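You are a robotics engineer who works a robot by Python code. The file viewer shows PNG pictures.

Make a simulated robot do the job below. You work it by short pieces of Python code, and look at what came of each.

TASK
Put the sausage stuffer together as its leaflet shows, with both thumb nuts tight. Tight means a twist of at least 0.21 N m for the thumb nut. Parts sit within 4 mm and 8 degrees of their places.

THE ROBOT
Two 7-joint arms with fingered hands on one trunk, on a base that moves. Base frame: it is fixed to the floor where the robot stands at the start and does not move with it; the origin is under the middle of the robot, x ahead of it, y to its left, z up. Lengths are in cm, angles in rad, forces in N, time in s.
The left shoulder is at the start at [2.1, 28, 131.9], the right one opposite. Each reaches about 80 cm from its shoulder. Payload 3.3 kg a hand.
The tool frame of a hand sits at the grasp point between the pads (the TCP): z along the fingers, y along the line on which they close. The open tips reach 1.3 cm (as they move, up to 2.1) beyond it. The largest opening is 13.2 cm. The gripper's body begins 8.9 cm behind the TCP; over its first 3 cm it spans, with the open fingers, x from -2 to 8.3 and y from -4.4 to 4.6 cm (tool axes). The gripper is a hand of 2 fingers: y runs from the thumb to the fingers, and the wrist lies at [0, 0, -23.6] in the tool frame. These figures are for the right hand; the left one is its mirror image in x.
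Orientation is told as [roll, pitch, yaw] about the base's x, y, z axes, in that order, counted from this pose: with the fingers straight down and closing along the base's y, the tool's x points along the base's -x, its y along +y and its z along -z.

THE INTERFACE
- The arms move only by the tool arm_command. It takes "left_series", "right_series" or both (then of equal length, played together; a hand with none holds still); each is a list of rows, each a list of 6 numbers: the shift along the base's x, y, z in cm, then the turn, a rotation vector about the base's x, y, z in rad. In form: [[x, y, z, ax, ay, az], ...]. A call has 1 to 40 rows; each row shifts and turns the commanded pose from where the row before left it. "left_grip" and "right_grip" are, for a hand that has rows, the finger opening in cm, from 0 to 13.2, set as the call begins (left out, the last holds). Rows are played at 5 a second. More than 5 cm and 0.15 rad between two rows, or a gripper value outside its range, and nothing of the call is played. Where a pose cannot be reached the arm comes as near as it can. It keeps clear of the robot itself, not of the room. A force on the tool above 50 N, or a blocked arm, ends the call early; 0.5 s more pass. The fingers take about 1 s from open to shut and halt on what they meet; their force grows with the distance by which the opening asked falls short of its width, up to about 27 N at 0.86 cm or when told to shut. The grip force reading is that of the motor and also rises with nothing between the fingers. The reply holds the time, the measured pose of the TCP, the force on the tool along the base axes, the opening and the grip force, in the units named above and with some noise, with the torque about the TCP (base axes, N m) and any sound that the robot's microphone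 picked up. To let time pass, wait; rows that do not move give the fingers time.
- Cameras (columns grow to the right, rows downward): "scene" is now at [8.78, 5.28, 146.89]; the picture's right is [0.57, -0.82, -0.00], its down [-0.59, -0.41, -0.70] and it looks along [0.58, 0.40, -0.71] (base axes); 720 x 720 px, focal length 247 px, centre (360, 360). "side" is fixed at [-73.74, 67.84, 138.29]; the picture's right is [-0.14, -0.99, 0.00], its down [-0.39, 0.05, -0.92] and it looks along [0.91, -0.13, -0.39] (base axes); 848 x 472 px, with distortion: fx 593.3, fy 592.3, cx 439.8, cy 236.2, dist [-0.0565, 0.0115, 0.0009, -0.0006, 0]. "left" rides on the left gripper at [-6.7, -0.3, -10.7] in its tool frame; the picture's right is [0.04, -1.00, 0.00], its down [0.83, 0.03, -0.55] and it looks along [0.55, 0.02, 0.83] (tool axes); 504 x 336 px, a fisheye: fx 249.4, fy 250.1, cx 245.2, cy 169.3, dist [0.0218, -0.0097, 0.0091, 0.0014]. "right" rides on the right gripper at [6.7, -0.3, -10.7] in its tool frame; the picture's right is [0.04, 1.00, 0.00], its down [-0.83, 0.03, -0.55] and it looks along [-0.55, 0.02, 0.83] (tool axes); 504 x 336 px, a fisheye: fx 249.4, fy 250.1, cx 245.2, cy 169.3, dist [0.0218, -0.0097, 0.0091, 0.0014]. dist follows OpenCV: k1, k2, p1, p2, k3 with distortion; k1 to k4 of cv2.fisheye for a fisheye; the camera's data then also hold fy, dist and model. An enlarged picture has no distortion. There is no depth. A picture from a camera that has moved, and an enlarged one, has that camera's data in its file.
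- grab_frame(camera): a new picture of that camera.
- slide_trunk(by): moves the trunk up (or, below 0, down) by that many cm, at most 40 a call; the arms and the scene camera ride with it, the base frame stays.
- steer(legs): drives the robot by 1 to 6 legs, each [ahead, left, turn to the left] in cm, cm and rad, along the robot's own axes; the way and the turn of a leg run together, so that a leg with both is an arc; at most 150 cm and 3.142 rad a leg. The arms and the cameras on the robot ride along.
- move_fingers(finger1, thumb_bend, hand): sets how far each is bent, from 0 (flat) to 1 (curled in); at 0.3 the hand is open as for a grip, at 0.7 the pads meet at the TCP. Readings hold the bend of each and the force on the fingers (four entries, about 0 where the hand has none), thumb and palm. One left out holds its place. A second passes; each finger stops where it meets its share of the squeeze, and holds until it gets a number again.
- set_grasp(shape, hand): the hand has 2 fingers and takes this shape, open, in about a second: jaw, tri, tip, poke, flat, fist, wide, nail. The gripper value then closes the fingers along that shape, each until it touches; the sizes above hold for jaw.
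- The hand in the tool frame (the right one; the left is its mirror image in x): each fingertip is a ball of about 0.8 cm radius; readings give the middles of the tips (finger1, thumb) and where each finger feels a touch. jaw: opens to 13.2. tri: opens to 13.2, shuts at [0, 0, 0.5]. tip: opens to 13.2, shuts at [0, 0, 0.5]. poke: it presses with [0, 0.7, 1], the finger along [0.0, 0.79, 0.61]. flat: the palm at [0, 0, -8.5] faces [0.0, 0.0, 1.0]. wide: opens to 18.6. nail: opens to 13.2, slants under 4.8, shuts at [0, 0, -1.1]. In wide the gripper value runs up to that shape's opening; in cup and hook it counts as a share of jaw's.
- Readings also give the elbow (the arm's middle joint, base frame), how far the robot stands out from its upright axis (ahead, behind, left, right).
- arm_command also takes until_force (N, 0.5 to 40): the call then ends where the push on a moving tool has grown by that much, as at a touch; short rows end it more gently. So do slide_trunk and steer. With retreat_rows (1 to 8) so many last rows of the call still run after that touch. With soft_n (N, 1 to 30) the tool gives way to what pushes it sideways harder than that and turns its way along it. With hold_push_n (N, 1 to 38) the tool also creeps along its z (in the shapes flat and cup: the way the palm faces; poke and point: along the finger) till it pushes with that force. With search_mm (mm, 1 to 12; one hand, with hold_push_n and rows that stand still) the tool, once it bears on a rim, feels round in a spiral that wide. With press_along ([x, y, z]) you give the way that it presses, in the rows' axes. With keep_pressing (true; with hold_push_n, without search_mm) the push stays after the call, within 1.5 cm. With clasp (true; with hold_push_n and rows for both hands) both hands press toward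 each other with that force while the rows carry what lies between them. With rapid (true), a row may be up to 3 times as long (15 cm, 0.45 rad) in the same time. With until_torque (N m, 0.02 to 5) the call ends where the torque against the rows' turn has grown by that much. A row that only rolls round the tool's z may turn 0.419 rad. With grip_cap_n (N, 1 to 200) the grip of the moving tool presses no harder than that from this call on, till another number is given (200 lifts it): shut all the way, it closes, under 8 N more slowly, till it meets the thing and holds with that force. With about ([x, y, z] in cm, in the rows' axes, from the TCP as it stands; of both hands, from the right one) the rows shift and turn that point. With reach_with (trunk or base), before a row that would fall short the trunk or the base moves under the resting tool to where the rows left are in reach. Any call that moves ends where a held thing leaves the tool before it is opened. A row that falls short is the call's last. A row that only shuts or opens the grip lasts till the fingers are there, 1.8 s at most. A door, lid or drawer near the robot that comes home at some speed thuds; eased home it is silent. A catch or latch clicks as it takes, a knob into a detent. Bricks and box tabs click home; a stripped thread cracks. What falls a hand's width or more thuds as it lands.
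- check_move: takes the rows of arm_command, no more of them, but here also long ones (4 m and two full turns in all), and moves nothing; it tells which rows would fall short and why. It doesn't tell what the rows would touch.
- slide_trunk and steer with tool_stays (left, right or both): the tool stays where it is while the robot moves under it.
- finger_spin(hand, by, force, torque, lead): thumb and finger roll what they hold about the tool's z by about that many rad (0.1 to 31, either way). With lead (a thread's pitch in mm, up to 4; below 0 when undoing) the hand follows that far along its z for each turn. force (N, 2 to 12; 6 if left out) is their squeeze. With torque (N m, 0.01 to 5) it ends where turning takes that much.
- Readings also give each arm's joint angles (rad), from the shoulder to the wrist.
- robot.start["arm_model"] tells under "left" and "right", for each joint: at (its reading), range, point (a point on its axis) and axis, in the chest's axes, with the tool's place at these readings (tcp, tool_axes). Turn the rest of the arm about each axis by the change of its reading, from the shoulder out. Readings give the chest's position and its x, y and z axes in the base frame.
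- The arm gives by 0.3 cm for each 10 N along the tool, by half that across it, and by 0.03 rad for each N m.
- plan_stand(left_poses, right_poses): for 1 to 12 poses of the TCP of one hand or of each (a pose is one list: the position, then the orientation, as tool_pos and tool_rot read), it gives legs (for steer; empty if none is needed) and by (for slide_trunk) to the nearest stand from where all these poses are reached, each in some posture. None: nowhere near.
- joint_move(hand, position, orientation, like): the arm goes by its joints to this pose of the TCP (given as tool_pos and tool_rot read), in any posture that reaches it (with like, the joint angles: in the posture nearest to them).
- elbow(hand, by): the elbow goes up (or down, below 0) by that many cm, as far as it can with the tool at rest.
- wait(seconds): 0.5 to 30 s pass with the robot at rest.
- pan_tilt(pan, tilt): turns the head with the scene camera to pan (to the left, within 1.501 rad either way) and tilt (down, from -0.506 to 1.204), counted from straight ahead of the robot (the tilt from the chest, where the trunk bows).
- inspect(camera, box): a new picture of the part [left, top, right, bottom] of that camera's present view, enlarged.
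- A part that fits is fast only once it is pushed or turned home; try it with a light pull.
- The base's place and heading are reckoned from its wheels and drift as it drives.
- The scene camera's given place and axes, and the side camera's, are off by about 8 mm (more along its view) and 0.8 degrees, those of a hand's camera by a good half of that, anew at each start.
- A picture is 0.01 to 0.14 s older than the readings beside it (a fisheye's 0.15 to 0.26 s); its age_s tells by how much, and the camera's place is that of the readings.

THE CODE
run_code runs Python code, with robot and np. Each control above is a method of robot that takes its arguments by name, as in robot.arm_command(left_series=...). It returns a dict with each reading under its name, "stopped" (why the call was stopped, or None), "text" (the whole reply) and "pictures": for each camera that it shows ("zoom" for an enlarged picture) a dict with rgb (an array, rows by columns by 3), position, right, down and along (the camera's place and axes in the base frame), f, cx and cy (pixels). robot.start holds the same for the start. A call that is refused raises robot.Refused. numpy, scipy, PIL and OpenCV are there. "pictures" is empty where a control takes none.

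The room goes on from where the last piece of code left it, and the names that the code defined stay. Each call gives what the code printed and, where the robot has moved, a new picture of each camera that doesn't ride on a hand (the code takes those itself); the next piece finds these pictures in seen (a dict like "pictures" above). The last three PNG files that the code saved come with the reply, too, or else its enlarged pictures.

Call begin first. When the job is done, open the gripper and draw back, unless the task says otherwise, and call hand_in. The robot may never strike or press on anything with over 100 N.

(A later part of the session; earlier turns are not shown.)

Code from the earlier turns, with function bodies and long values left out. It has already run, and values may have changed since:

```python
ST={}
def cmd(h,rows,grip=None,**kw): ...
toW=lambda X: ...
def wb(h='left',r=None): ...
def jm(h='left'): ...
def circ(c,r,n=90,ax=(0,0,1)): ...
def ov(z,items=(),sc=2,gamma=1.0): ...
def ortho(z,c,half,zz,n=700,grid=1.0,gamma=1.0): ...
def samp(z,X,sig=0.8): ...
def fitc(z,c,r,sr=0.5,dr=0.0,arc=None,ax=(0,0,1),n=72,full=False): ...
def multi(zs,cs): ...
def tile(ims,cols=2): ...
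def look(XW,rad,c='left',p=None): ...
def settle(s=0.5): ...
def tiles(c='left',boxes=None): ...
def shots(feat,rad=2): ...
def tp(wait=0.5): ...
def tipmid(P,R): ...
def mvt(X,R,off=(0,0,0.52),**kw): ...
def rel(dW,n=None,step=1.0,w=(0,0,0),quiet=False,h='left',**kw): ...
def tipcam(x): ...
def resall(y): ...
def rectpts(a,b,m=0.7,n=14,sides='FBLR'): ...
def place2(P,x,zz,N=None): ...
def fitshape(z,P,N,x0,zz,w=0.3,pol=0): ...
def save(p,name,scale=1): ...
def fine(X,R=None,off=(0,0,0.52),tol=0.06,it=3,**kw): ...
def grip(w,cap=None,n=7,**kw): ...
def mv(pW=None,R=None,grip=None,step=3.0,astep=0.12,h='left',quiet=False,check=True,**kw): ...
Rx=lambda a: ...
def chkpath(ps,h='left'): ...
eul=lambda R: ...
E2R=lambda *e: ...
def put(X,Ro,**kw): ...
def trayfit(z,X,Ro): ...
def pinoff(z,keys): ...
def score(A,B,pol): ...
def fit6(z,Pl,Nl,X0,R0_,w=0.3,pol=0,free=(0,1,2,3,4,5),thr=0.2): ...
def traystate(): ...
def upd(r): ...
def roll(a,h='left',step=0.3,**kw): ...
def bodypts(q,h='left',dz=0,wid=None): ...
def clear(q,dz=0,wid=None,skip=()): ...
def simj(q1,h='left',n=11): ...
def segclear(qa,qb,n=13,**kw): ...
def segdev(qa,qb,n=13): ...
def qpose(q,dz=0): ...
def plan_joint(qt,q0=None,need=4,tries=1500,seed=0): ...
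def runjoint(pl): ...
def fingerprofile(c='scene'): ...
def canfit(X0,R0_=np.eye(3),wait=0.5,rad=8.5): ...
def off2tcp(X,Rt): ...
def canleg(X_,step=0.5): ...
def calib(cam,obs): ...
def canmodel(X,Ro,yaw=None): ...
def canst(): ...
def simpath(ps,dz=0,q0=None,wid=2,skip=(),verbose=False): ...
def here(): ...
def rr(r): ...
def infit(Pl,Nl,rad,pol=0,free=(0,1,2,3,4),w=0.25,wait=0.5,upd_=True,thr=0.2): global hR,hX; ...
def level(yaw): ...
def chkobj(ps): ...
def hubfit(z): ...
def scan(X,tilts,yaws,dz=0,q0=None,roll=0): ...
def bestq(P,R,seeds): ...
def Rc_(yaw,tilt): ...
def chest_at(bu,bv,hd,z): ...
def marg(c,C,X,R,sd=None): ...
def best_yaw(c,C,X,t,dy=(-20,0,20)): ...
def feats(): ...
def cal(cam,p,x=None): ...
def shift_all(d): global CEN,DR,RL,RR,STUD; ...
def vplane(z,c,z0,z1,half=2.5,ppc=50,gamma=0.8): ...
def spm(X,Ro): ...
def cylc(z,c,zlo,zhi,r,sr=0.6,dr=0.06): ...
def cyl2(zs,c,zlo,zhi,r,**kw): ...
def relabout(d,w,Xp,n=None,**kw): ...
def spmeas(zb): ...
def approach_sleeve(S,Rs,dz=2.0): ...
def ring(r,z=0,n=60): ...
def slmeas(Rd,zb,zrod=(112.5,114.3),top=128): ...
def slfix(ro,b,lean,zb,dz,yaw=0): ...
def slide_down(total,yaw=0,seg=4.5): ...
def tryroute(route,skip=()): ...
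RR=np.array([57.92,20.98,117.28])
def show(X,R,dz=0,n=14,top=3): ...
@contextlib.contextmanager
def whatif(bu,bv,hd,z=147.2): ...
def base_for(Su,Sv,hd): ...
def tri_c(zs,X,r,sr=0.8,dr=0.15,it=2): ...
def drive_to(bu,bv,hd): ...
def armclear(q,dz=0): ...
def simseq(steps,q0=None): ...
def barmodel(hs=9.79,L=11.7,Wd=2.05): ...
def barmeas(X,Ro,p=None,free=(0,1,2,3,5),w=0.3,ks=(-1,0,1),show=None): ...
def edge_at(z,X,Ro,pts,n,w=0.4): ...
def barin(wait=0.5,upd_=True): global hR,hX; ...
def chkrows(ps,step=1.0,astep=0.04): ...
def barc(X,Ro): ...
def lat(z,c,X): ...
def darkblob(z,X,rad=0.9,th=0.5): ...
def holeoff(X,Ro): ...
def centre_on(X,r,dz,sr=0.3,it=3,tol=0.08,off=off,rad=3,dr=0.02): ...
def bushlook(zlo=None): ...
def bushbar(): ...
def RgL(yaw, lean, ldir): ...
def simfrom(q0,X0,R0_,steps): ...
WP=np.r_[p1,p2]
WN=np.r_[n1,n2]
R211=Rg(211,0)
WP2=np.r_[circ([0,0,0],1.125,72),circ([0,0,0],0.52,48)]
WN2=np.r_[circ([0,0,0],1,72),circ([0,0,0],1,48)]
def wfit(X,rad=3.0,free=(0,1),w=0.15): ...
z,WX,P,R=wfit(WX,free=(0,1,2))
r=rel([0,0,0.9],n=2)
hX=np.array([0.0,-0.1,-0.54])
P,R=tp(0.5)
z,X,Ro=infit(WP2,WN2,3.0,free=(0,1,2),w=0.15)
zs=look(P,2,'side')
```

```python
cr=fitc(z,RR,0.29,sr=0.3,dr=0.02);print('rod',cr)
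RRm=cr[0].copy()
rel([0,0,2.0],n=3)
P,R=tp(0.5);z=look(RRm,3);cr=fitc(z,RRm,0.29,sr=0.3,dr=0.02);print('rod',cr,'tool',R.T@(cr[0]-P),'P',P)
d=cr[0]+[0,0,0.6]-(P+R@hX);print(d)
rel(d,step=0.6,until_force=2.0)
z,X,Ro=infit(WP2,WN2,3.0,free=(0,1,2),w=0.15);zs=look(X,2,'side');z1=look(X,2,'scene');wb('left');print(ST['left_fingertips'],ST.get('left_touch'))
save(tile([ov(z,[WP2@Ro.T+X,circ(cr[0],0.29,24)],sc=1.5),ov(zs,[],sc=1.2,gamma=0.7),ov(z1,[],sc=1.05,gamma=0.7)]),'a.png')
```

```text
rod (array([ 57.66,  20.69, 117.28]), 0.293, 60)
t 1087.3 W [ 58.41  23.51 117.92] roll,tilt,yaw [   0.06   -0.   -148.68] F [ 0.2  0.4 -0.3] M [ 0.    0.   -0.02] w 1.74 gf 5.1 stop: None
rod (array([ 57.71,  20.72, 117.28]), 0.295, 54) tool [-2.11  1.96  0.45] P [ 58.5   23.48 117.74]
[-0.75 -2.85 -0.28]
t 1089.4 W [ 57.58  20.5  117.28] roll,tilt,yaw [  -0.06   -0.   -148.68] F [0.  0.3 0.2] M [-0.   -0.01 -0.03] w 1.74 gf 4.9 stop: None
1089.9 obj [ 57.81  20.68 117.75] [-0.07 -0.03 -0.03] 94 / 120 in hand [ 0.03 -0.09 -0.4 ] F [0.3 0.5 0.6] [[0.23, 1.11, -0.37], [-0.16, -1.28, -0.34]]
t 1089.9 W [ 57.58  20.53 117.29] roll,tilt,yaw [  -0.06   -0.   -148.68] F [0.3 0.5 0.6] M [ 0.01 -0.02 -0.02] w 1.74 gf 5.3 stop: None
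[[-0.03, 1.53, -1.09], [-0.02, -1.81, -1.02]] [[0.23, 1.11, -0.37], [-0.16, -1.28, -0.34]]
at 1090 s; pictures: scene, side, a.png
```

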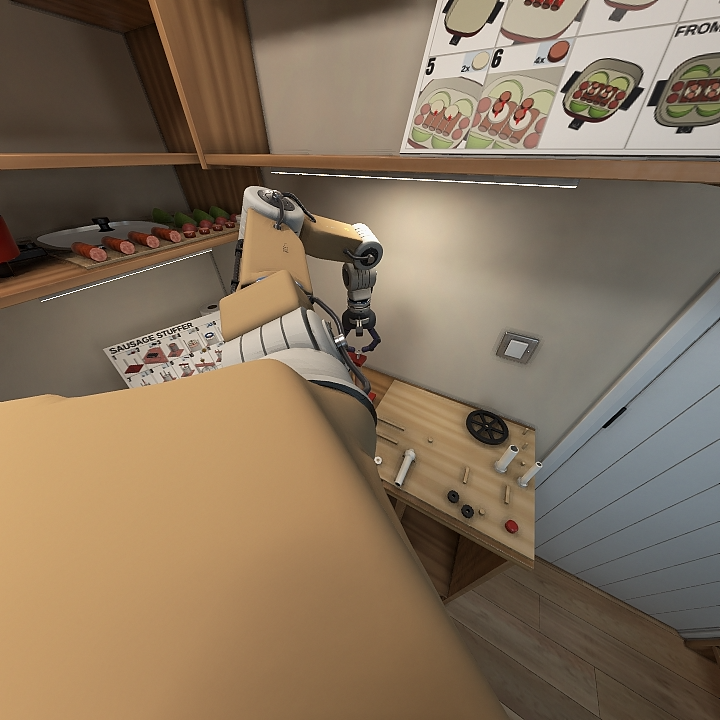

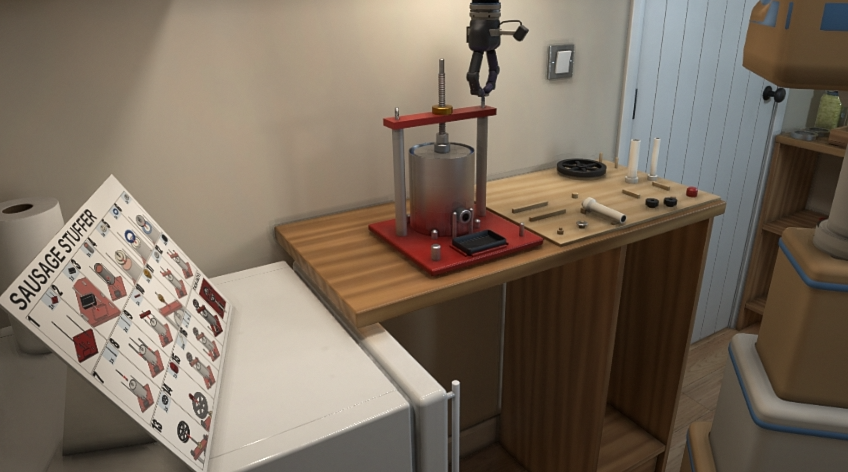

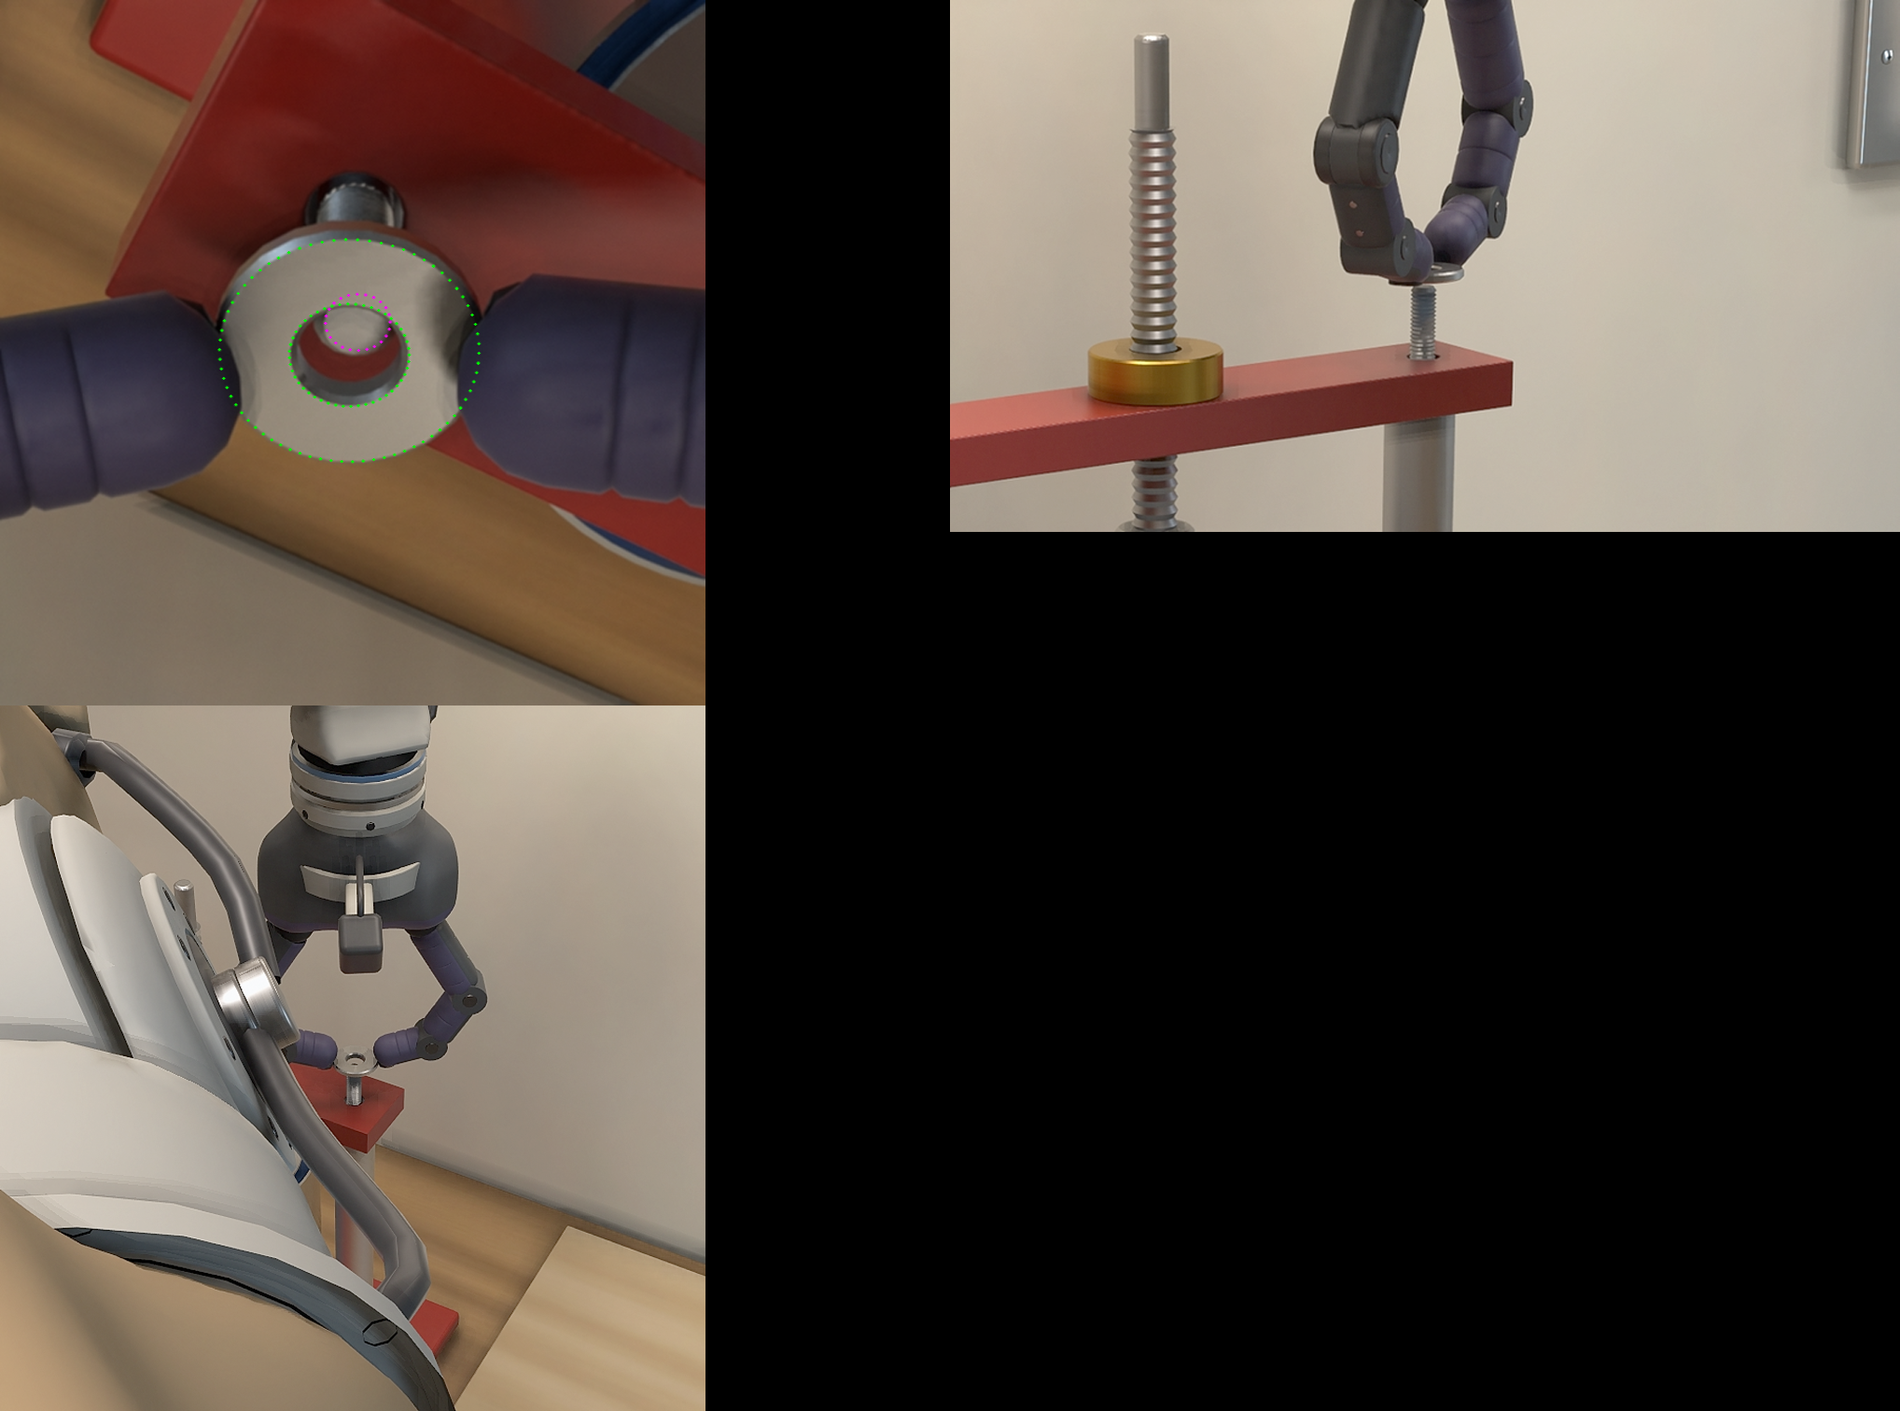

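```python
r=rel([-0.05,0.04,-0.2],step=0.1,until_force=1.5)
if not r['stopped']: r=rel([0,0,-0.7],step=0.1,until_force=1.5)
z,X,Ro=infit(WP2,WN2,3.0,free=(0,1,2),w=0.15);zs=look(X,2,'side');wb('left');print(ST['left_fingertips'],ST.get('left_touch'))
save(tile([ov(z,[WP2@Ro.T+X,circ(cr[0],0.29,24)],sc=1.5),ov(zs,[],sc=1.2,gamma=0.7)]),'a.png')
```

```text
t 1090.7 W [ 57.77  20.66 117.18] roll,tilt,yaw [  -0.06   -0.   -148.68] F [-0.4 -0.4  0. ] M [-0.02  0.01  0.  ] w 1.74 gf 5.4 stop: None
t 1092.4 W [ 57.82  20.77 116.39] roll,tilt,yaw [  -0.06   -0.   -148.68] F [-0.4 -0.1  0.3] M [-0.01 -0.01 -0.01] w 1.74 gf 5.0 stop: None
1092.9 obj [ 57.8   20.83 116.85] [-0.05  0.04  0.07] 85 / 120 in hand [ 0.03 -0.07 -0.39] F [-0.4  0.6 -0.1] [[0.18, 1.13, -0.37], [-0.13, -1.28, -0.42]]
t 1092.9 W [ 57.82  20.77 116.39] roll,tilt,yaw [  -0.06   -0.   -148.68] F [-0.4  0.6 -0.1] M [-0.01  0.   -0.02] w 1.74 gf 4.7 stop: None
[[-0.03, 1.53, -1.09], [-0.02, -1.78, -1.25]] [[0.18, 1.13, -0.37], [-0.13, -1.28, -0.42]]
at 1093 s; pictures: scene, side, a.png
```

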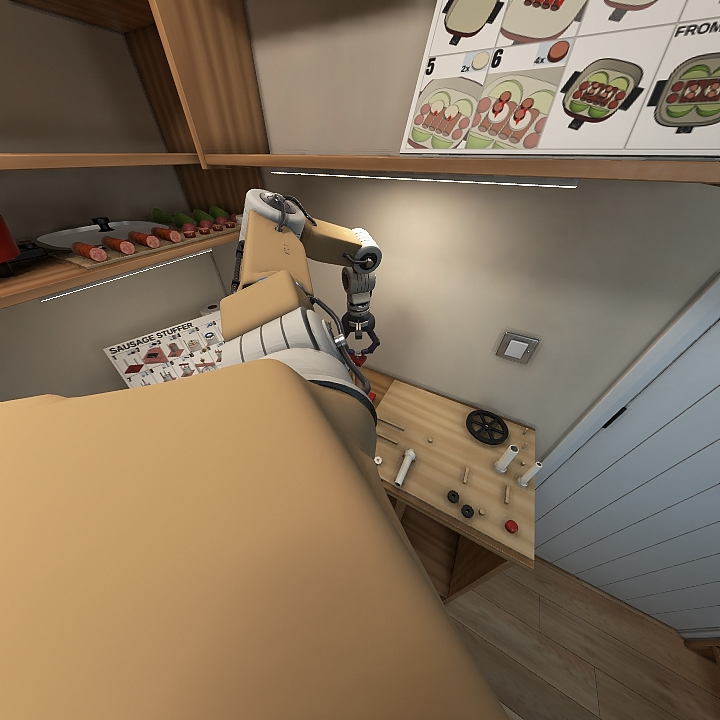

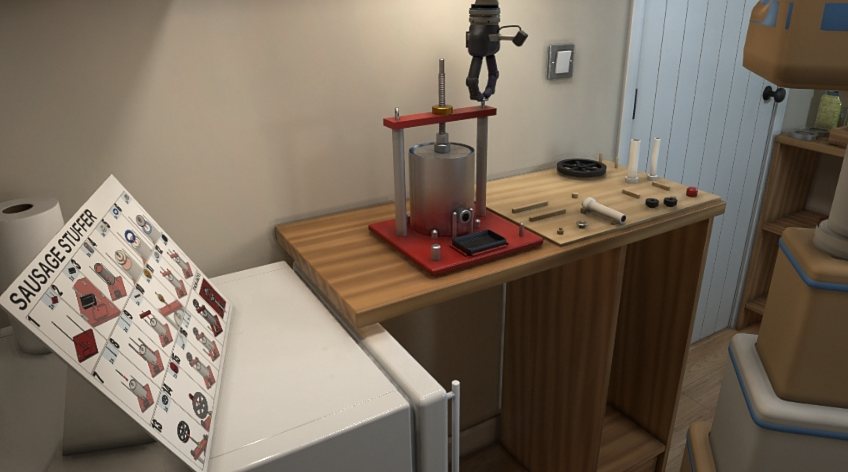

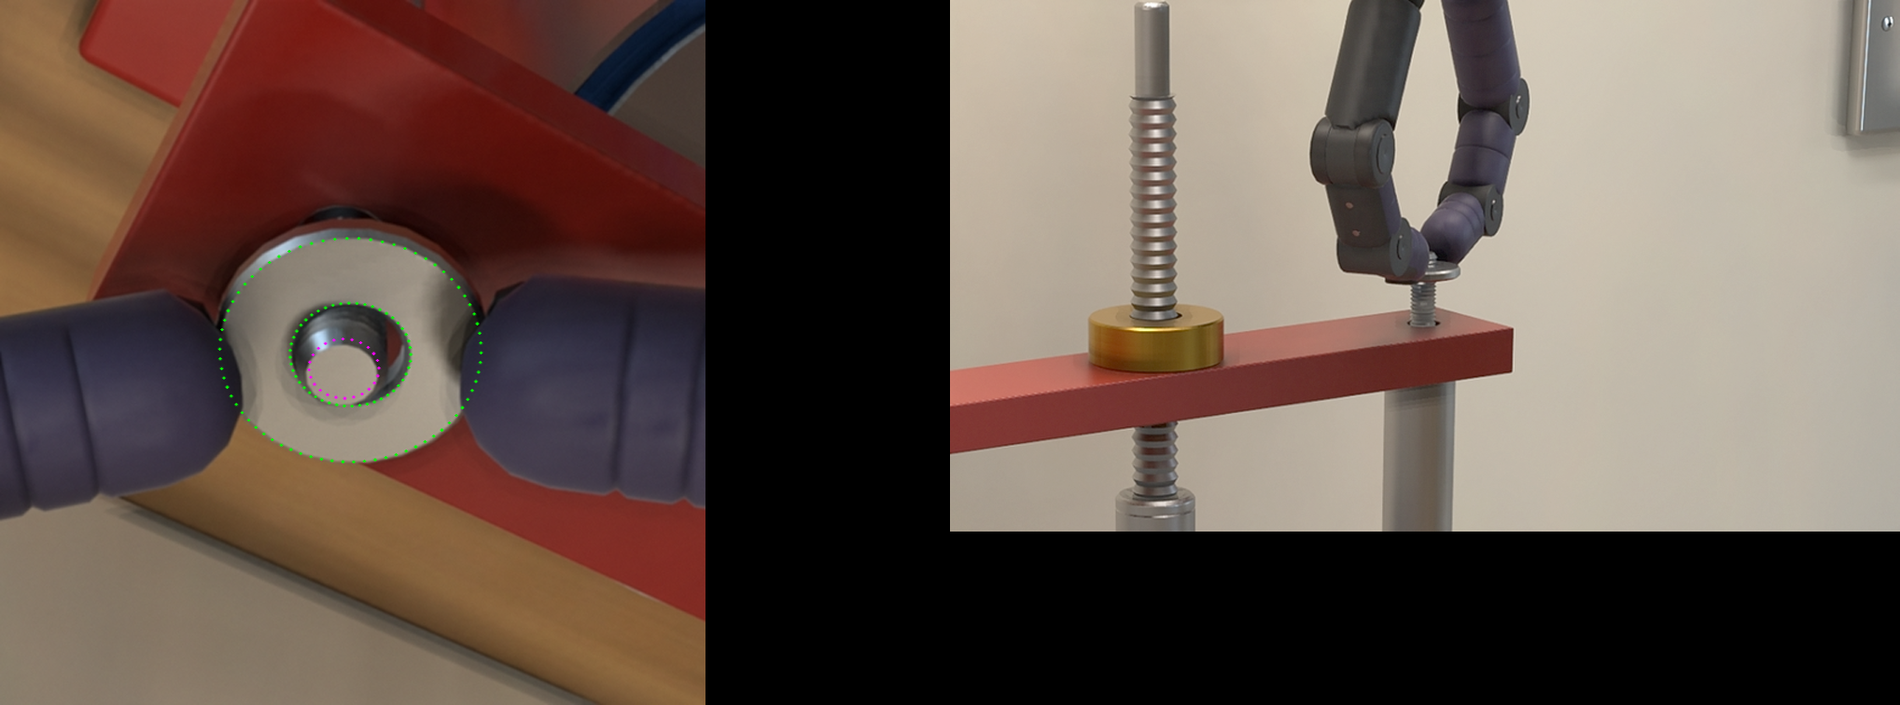

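```python
r=rel([0,-0.03,-1.7],step=0.12,until_force=1.8)
print(ST['left_fingertips'],ST.get('left_touch'))
if toW(ST['left_tool_pos'])[2]<115.35:
    grip(3.2,n=6)
    rel([0,0,3.3],step=0.7)
    X=np.array([57.75,20.75,115.45]);z,X,P,R=wfit(X);zs=look(X,2,'side')
    save(tile([ov(z,[WP2+X],sc=1.5),ov(zs,[],sc=1.2,gamma=0.7)]),'a.png')
```

```text
t 1096.6 W [ 57.64  20.47 115.03] roll,tilt,yaw [  -0.06   -0.   -148.68] F [ 1.  -0.5  0.3] M [ 0.02 -0.03  0.02] w 1.68 gf 5.2 stop: stopped in row 15 (left hand): the force on the tool changed by as much as was asked; the commanded pose now lies on the row's line, as far along as the tool got
[[-0.03, 1.53, -1.09], [0.02, -1.83, -1.03]] [[0.16, 1.09, -0.37], [-0.15, -1.29, -0.46]]
t 1098.7 W [ 57.6   20.59 114.95] roll,tilt,yaw [  -0.06   -0.   -148.68] F [-0.2  0.8 -0.5] M [-0.    0.02  0.  ] w 2.97 gf 0.1 stop: None
  fingers [0.0, 0.1, 0.0, 0.0, 0.0, 0.0] [[0.0, 2.42, -1.07], [-0.01, -2.51, -1.03]]
t 1100.1 W [ 57.69  20.46 118.29] roll,tilt,yaw [   0.06   -0.   -148.68] F [-0.6 -0.6 -0.9] M [ 0.03 -0.01 -0.03] w 2.97 gf 0.0 stop: None
washer [ 57.69  20.78 115.45] 63 tool [ 0.01 -0.13  2.95]
at 1101 s; pictures: scene, side, a.png
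```

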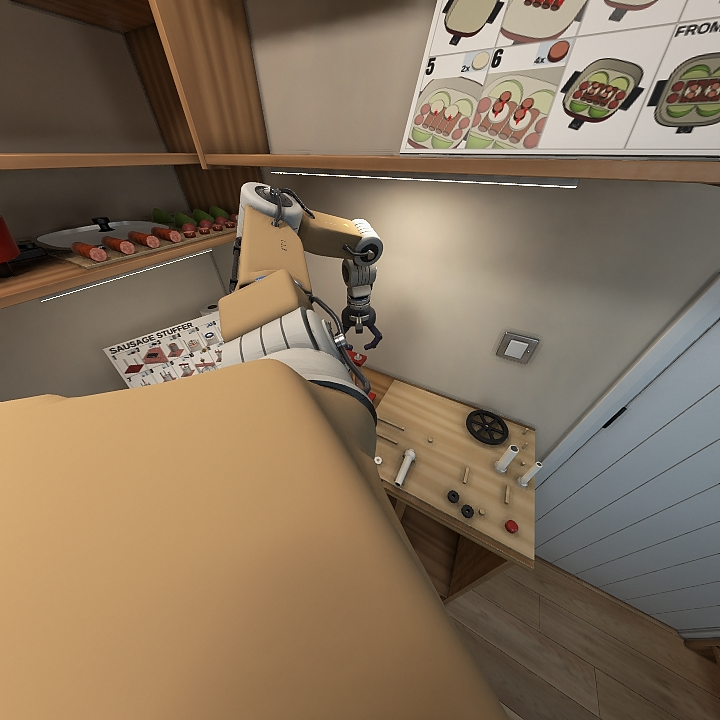

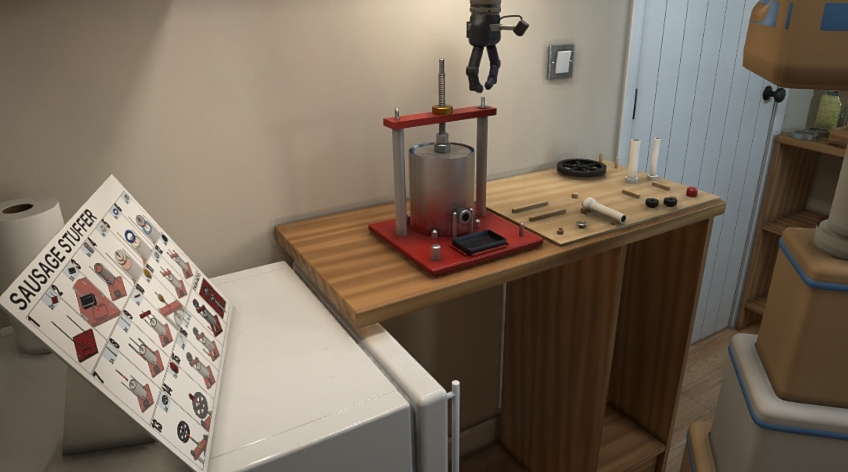

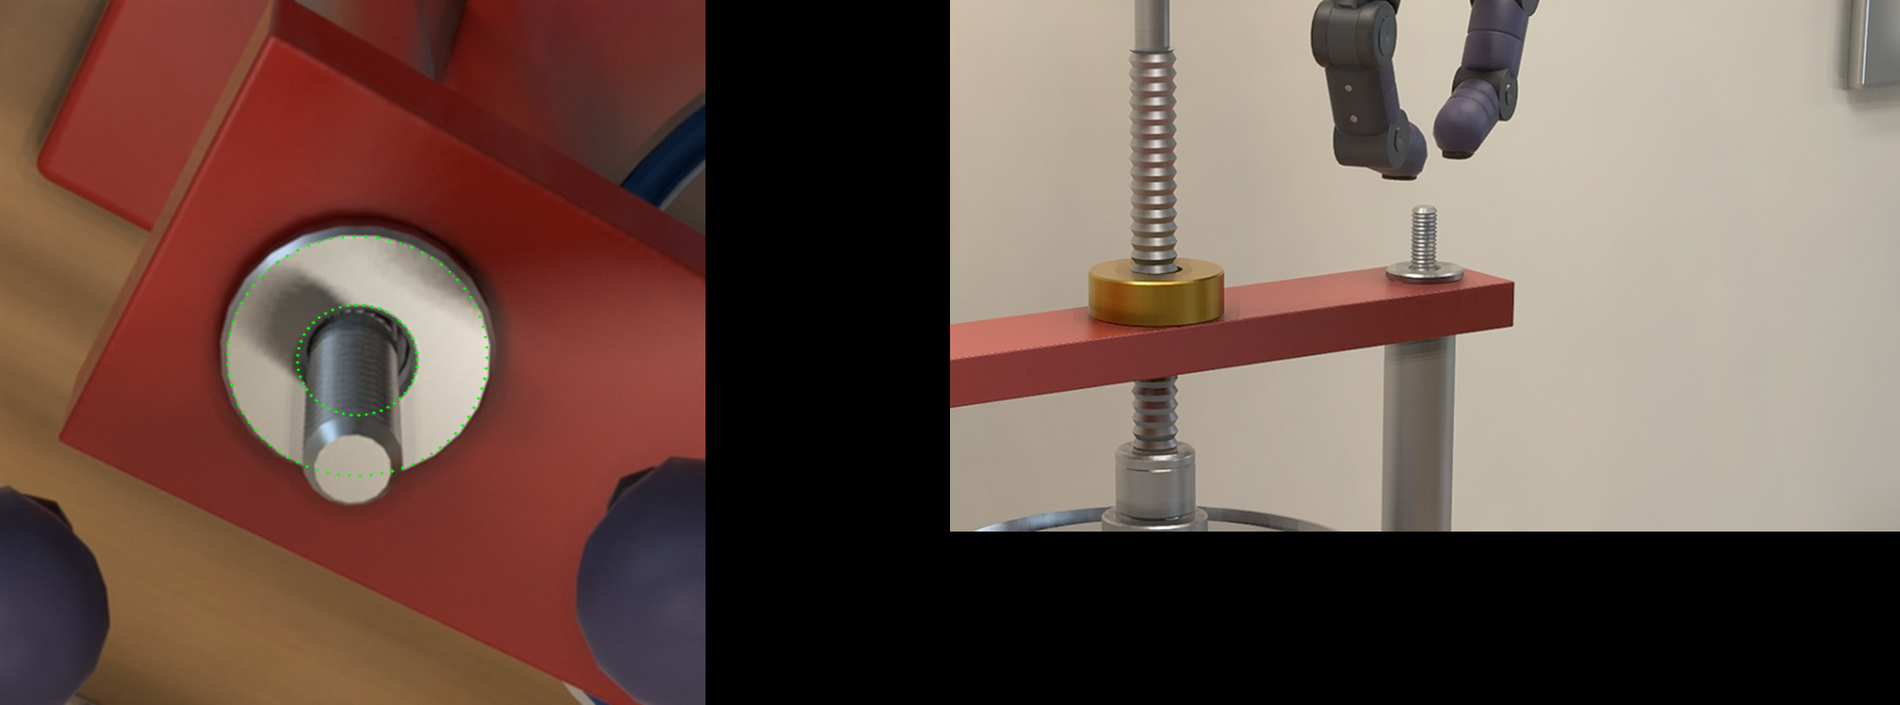

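```python
rel([0,0,1.2],step=1.0,quiet=True)
route=[(49,20.6,119.6),(44.5,20,110),(43,15,102),(42.4,7.5,97.5),(42.36,5.8,94.8)]
if chkrows([(X,R211) for X in route],step=2.0,astep=0.1):
    for X in route: mv(np.array(X,float),R211,step=2.0,astep=0.1);jm()
    W2=np.array([42.36,5.79,91.86])
    z,W2,P,R=wfit(W2,w=0.3);z,W2,P,R=wfit(W2,free=(0,1,2));zz=look(W2,9)
    save(tile([ov(z,[WP2+W2],sc=1.5),ov(zz,[W2+R@np.array([s*1.0,t*5.7,0]) for s in (-1,1) for t in (-1,1)],sc=1.5)]),'a.png')
```

```text
23 rows: every row is in reach
t 1102.9 W [ 48.96  20.65 119.55] roll,tilt,yaw [   0.06   -0.   -148.68] F [0.3 0.1 0.5] M [-0.02  0.01  0.03] w 2.97 gf 0.2 stop: None
q [ 0.59  2.12 -1.06  2.04 -1.02  0.23  1.46] margin [1.74 0.44 1.5  0.48 0.45 1.78 1.54] elbow [ 33.21  29.65 159.83] chest z 147.83
t 1104.4 W [ 44.75  19.96 109.88] roll,tilt,yaw [  -0.29    0.06 -149.2 ] F [-0.2 -0.   0.3] M [ 0.    0.01 -0.01] w 2.97 gf 0.1 stop: None
q [ 0.59  1.98 -1.41  2.11 -0.74 -0.06  1.49] margin [1.74 0.59 1.16 0.4  0.72 1.95 1.52] elbow [ 35.47  29.89 155.41] chest z 147.83
t 1105.9 W [ 42.72  15.07 102.14] roll,tilt,yaw [  -0.17    0.06 -149.2 ] F [0.4 0.2 0.1] M [ 0.02 -0.01  0.  ] w 2.97 gf 0.0 stop: None
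q [ 0.54  1.68 -1.47  2.05 -0.67 -0.29  1.58] margin [1.69 0.89 1.1  0.46 0.79 1.71 1.42] elbow [ 39.94  27.47 148.38] chest z 147.94
t 1107.9 W [42.51  7.54 97.51] roll,tilt,yaw [   0.17   -0.29 -148.68] F [-0.1 -0.1  0.4] M [-0.02  0.04 -0.01] w 2.97 gf 0.1 stop: None
q [ 0.57  1.38 -1.41  1.95 -0.81 -0.43  1.73] margin [1.72 1.18 1.15 0.57 0.65 1.57 1.28] elbow [ 42.09  23.36 141.39] chest z 147.93
t 1108.7 W [42.28  5.77 94.92] roll,tilt,yaw [   0.06    0.23 -149.31] F [-1.  -0.1  0. ] M [ 0.01  0.02 -0.01] w 2.97 gf 0.0 stop: None
q [ 0.56  1.28 -1.42  1.84 -0.79 -0.44  1.7 ] margin [1.71 1.29 1.15 0.68 0.67 1.57 1.31] elbow [ 42.61  21.89 138.88] chest z 147.9
washer [42.44  5.66 91.86] 57 tool [-0.05  0.15  3.11]
washer [42.37  5.65 91.99] 72 tool [-0.13  0.12  2.99]
at 1110 s; pictures: scene, side, a.png
```

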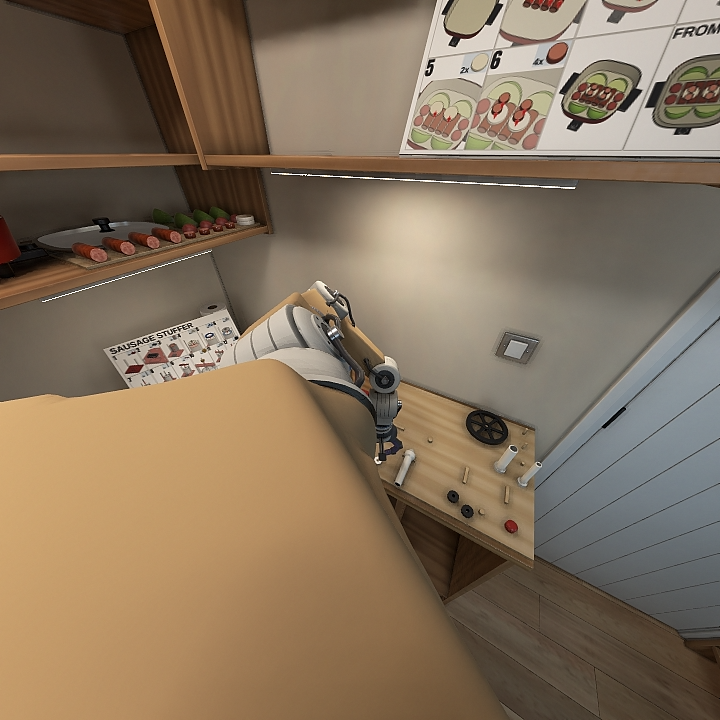

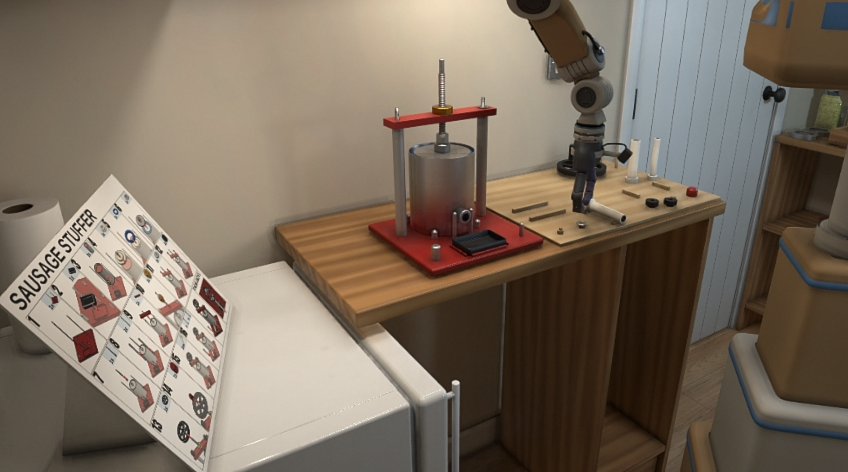

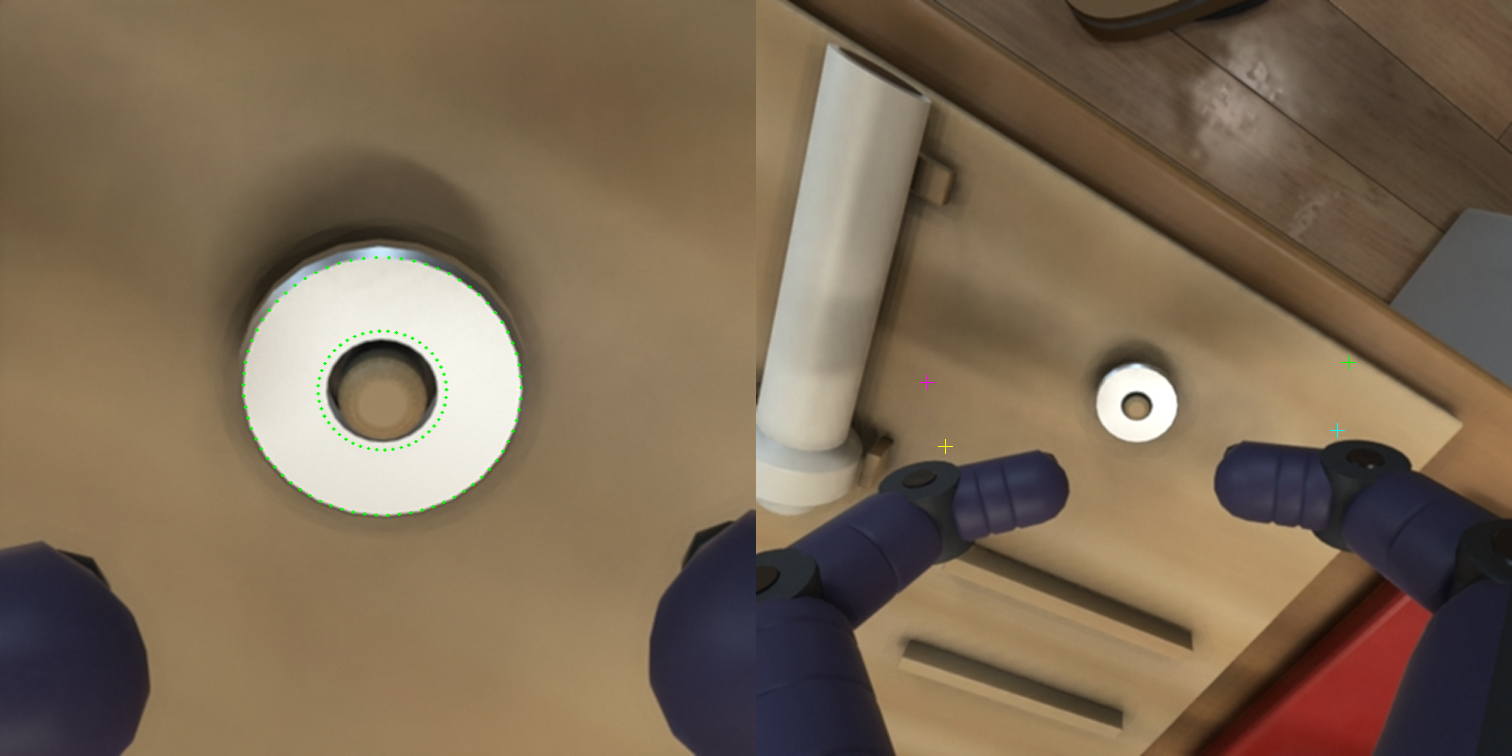

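```python
def wfit(X,rad=3.0,free=(0,1),w=0.15,M=None):
    M=M or (WP,WN)
    P,R=tp(0.5);z=look(X,rad);X2,Ro,n=fit6(z,M[0],M[1],X,np.eye(3),w=w,free=free);print('washer',X2,n,'tool',R.T@(X2-P));return z,X2,P,R
z,W2,P,R=wfit(W2,free=(0,1,2))
tgt=np.array([0.0,-0.06,-0.62])
rel(W2+[0,0,1.2]-(P+R@tgt),step=0.5,until_force=2)
for i in range(4):
    z,W2,P,R=wfit(W2,free=(0,1,2));d=W2-(P+R@tgt)
    if i==0: d[2]+=0.25
    print(d)
    if np.abs(d).max()<0.07 or i==3: break
    r=rel(d,step=0.2,until_force=2)
    if r['stopped']: break
zs=look(W2,2,'side');print(ST['left_fingertips'])
save(tile([ov(z,[WP+W2],sc=1.5),ov(zs,[],sc=1.2,gamma=0.7)]),'a.png')
```

```text
washer [42.38  5.65 91.95] 120 tool [-0.12  0.13  3.02]
t 1111.6 W [42.36  5.57 92.41] roll,tilt,yaw [   0.17    0.29 -149.26] F [ 0.4  0.5 -0.5] M [ 0.02 -0.02  0.  ] w 2.97 gf 0.1 stop: None
washer [42.3   5.59 91.98] 120 tool [ 0.04 -0.    0.54]
[ 0.06 -0.03 -0.91]
t 1113.6 W [42.32  5.57 91.43] roll,tilt,yaw [   0.17    0.23 -149.26] F [ 0.2  0.1 -0.5] M [-0.01  0.02  0.  ] w 2.97 gf 0.0 stop: None
washer [42.41  5.61 91.83] 120 tool [ 0.03 -0.01 -0.34]
[ 0.05 -0.03 -0.28]
t 1114.9 W [42.35  5.46 91.07] roll,tilt,yaw [   0.17    0.29 -149.31] F [ 0.7 -0.2 -0.2] M [ 0.02 -0.02 -0.02] w 2.97 gf 0.0 stop: None
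washer [42.48  5.58 91.86] 120 tool [ 0.03 -0.12 -0.62]
[-0.01  0.06  0.  ]
[[0.0, 2.42, -1.07], [-0.01, -2.51, -1.03]]
at 1115 s; pictures: scene, side, a.png
```

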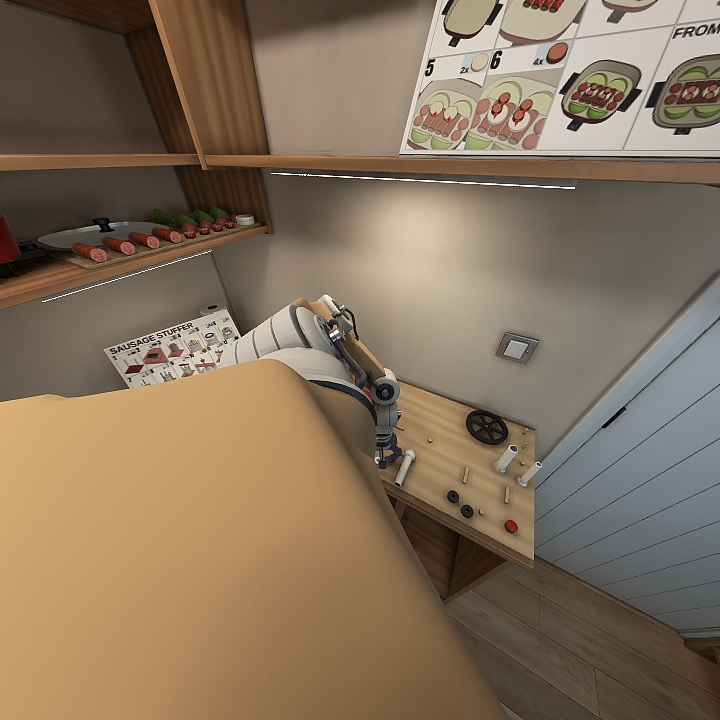

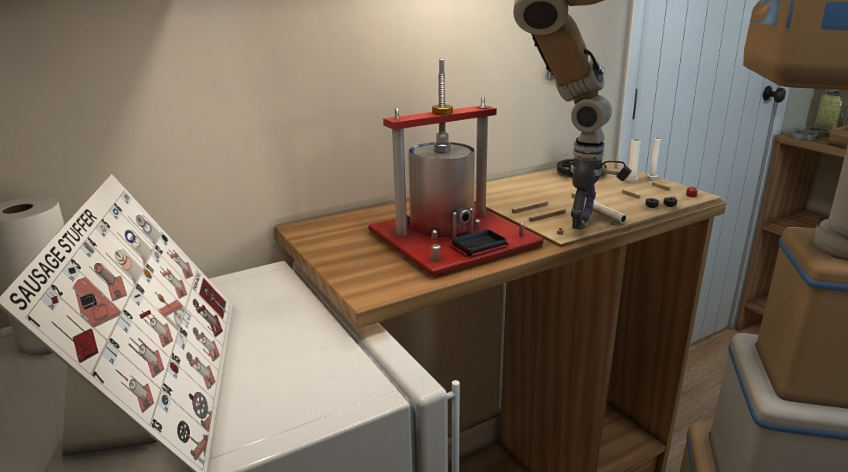

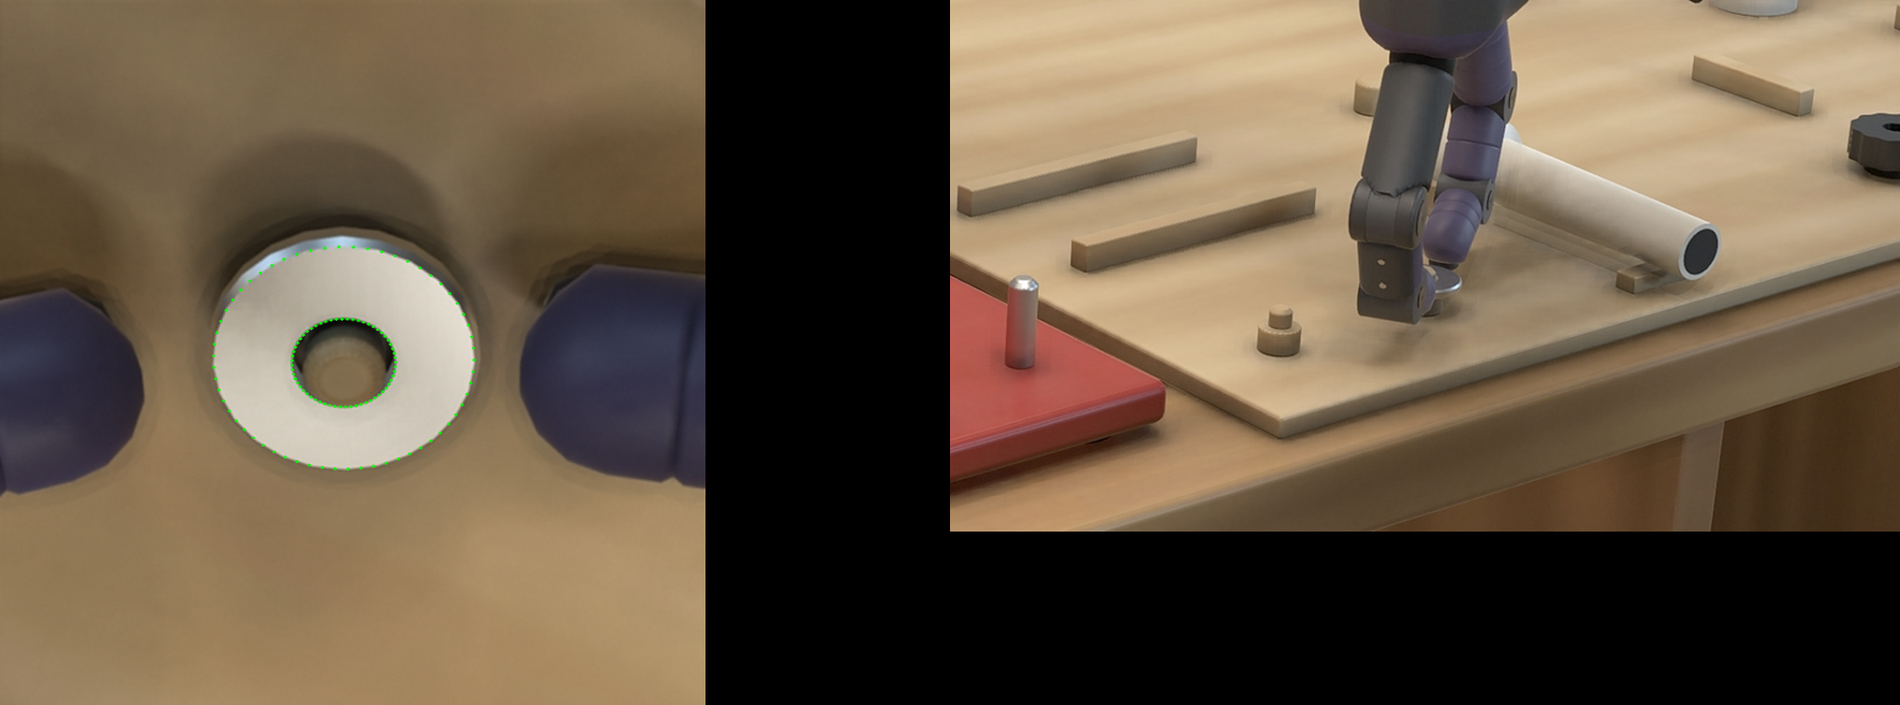

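```python
r=grip(0.0,cap=5,n=12);print(ST.get('left_touch'))
z0,W2,P,R=wfit(W2,free=(0,1,2));hX=R.T@(W2-P);hR=R.T
rel([0,0,1.0],n=3)
z,X,Ro=infit(WP,WN,3.0,free=(0,1,2),w=0.15);print(ST['left_width'],ST['left_fingertips'])
settle(4)
z2,X,Ro=infit(WP,WN,3.0,free=(0,1,2),w=0.15);print(ST['left_width'],ST['left_fingertips']);zs=look(X,2,'side')
save(tile([ov(z0,[WP+W2],sc=1.5),ov(z2,[WP@Ro.T+X],sc=1.5),ov(zs,[],sc=1.1,gamma=0.7)]),'a.png')
```

```text
t 1118.6 W [42.33  5.52 91.29] roll,tilt,yaw [   0.17    0.23 -149.31] F [-0.1 -0.2  2.3] M [ 0.01 -0.01  0.02] w 1.78 gf 5.6 stop: None
  fingers [4.1, 0.0, 0.0, 0.1, 4.2, 0.0] [[-0.03, 1.51, -1.2], [-0.02, -1.8, -1.2]]
[[0.36, 1.04, -0.51], [-0.25, -1.21, -0.48]]
washer [42.45  5.66 91.88] 95 tool [ 0.03 -0.12 -0.56]
t 1120.1 W [42.43  5.6  92.3 ] roll,tilt,yaw [   0.17    0.23 -149.26] F [ 0.  -0.7  0.7] M [-0.02  0.06 -0.03] w 1.74 gf 5.0 stop: None
1120.6 obj [42.42  5.78 92.72] [-0.03  0.    0.08] 103 / 120 in hand [ 0.01 -0.12 -0.53] F [ 0.3 -0.6 -0.3] [[0.15, 1.01, -0.52], [-0.01, -1.14, -0.36]]
1.74 [[-0.03, 1.51, -1.2], [-0.02, -1.8, -1.2]]
1125.1 obj [42.43  5.78 92.63] [-0.03  0.01  0.07] 96 / 120 in hand [ 0.02 -0.11 -0.44] F [-0.4 -0.8  0.4] [[0.16, 0.96, -0.38], [0.19, -1.15, -0.38]]
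1.5 [[0.01, 1.51, -1.02], [-0.02, -1.8, -1.2]]
at 1125 s; pictures: scene, side, a.png
```

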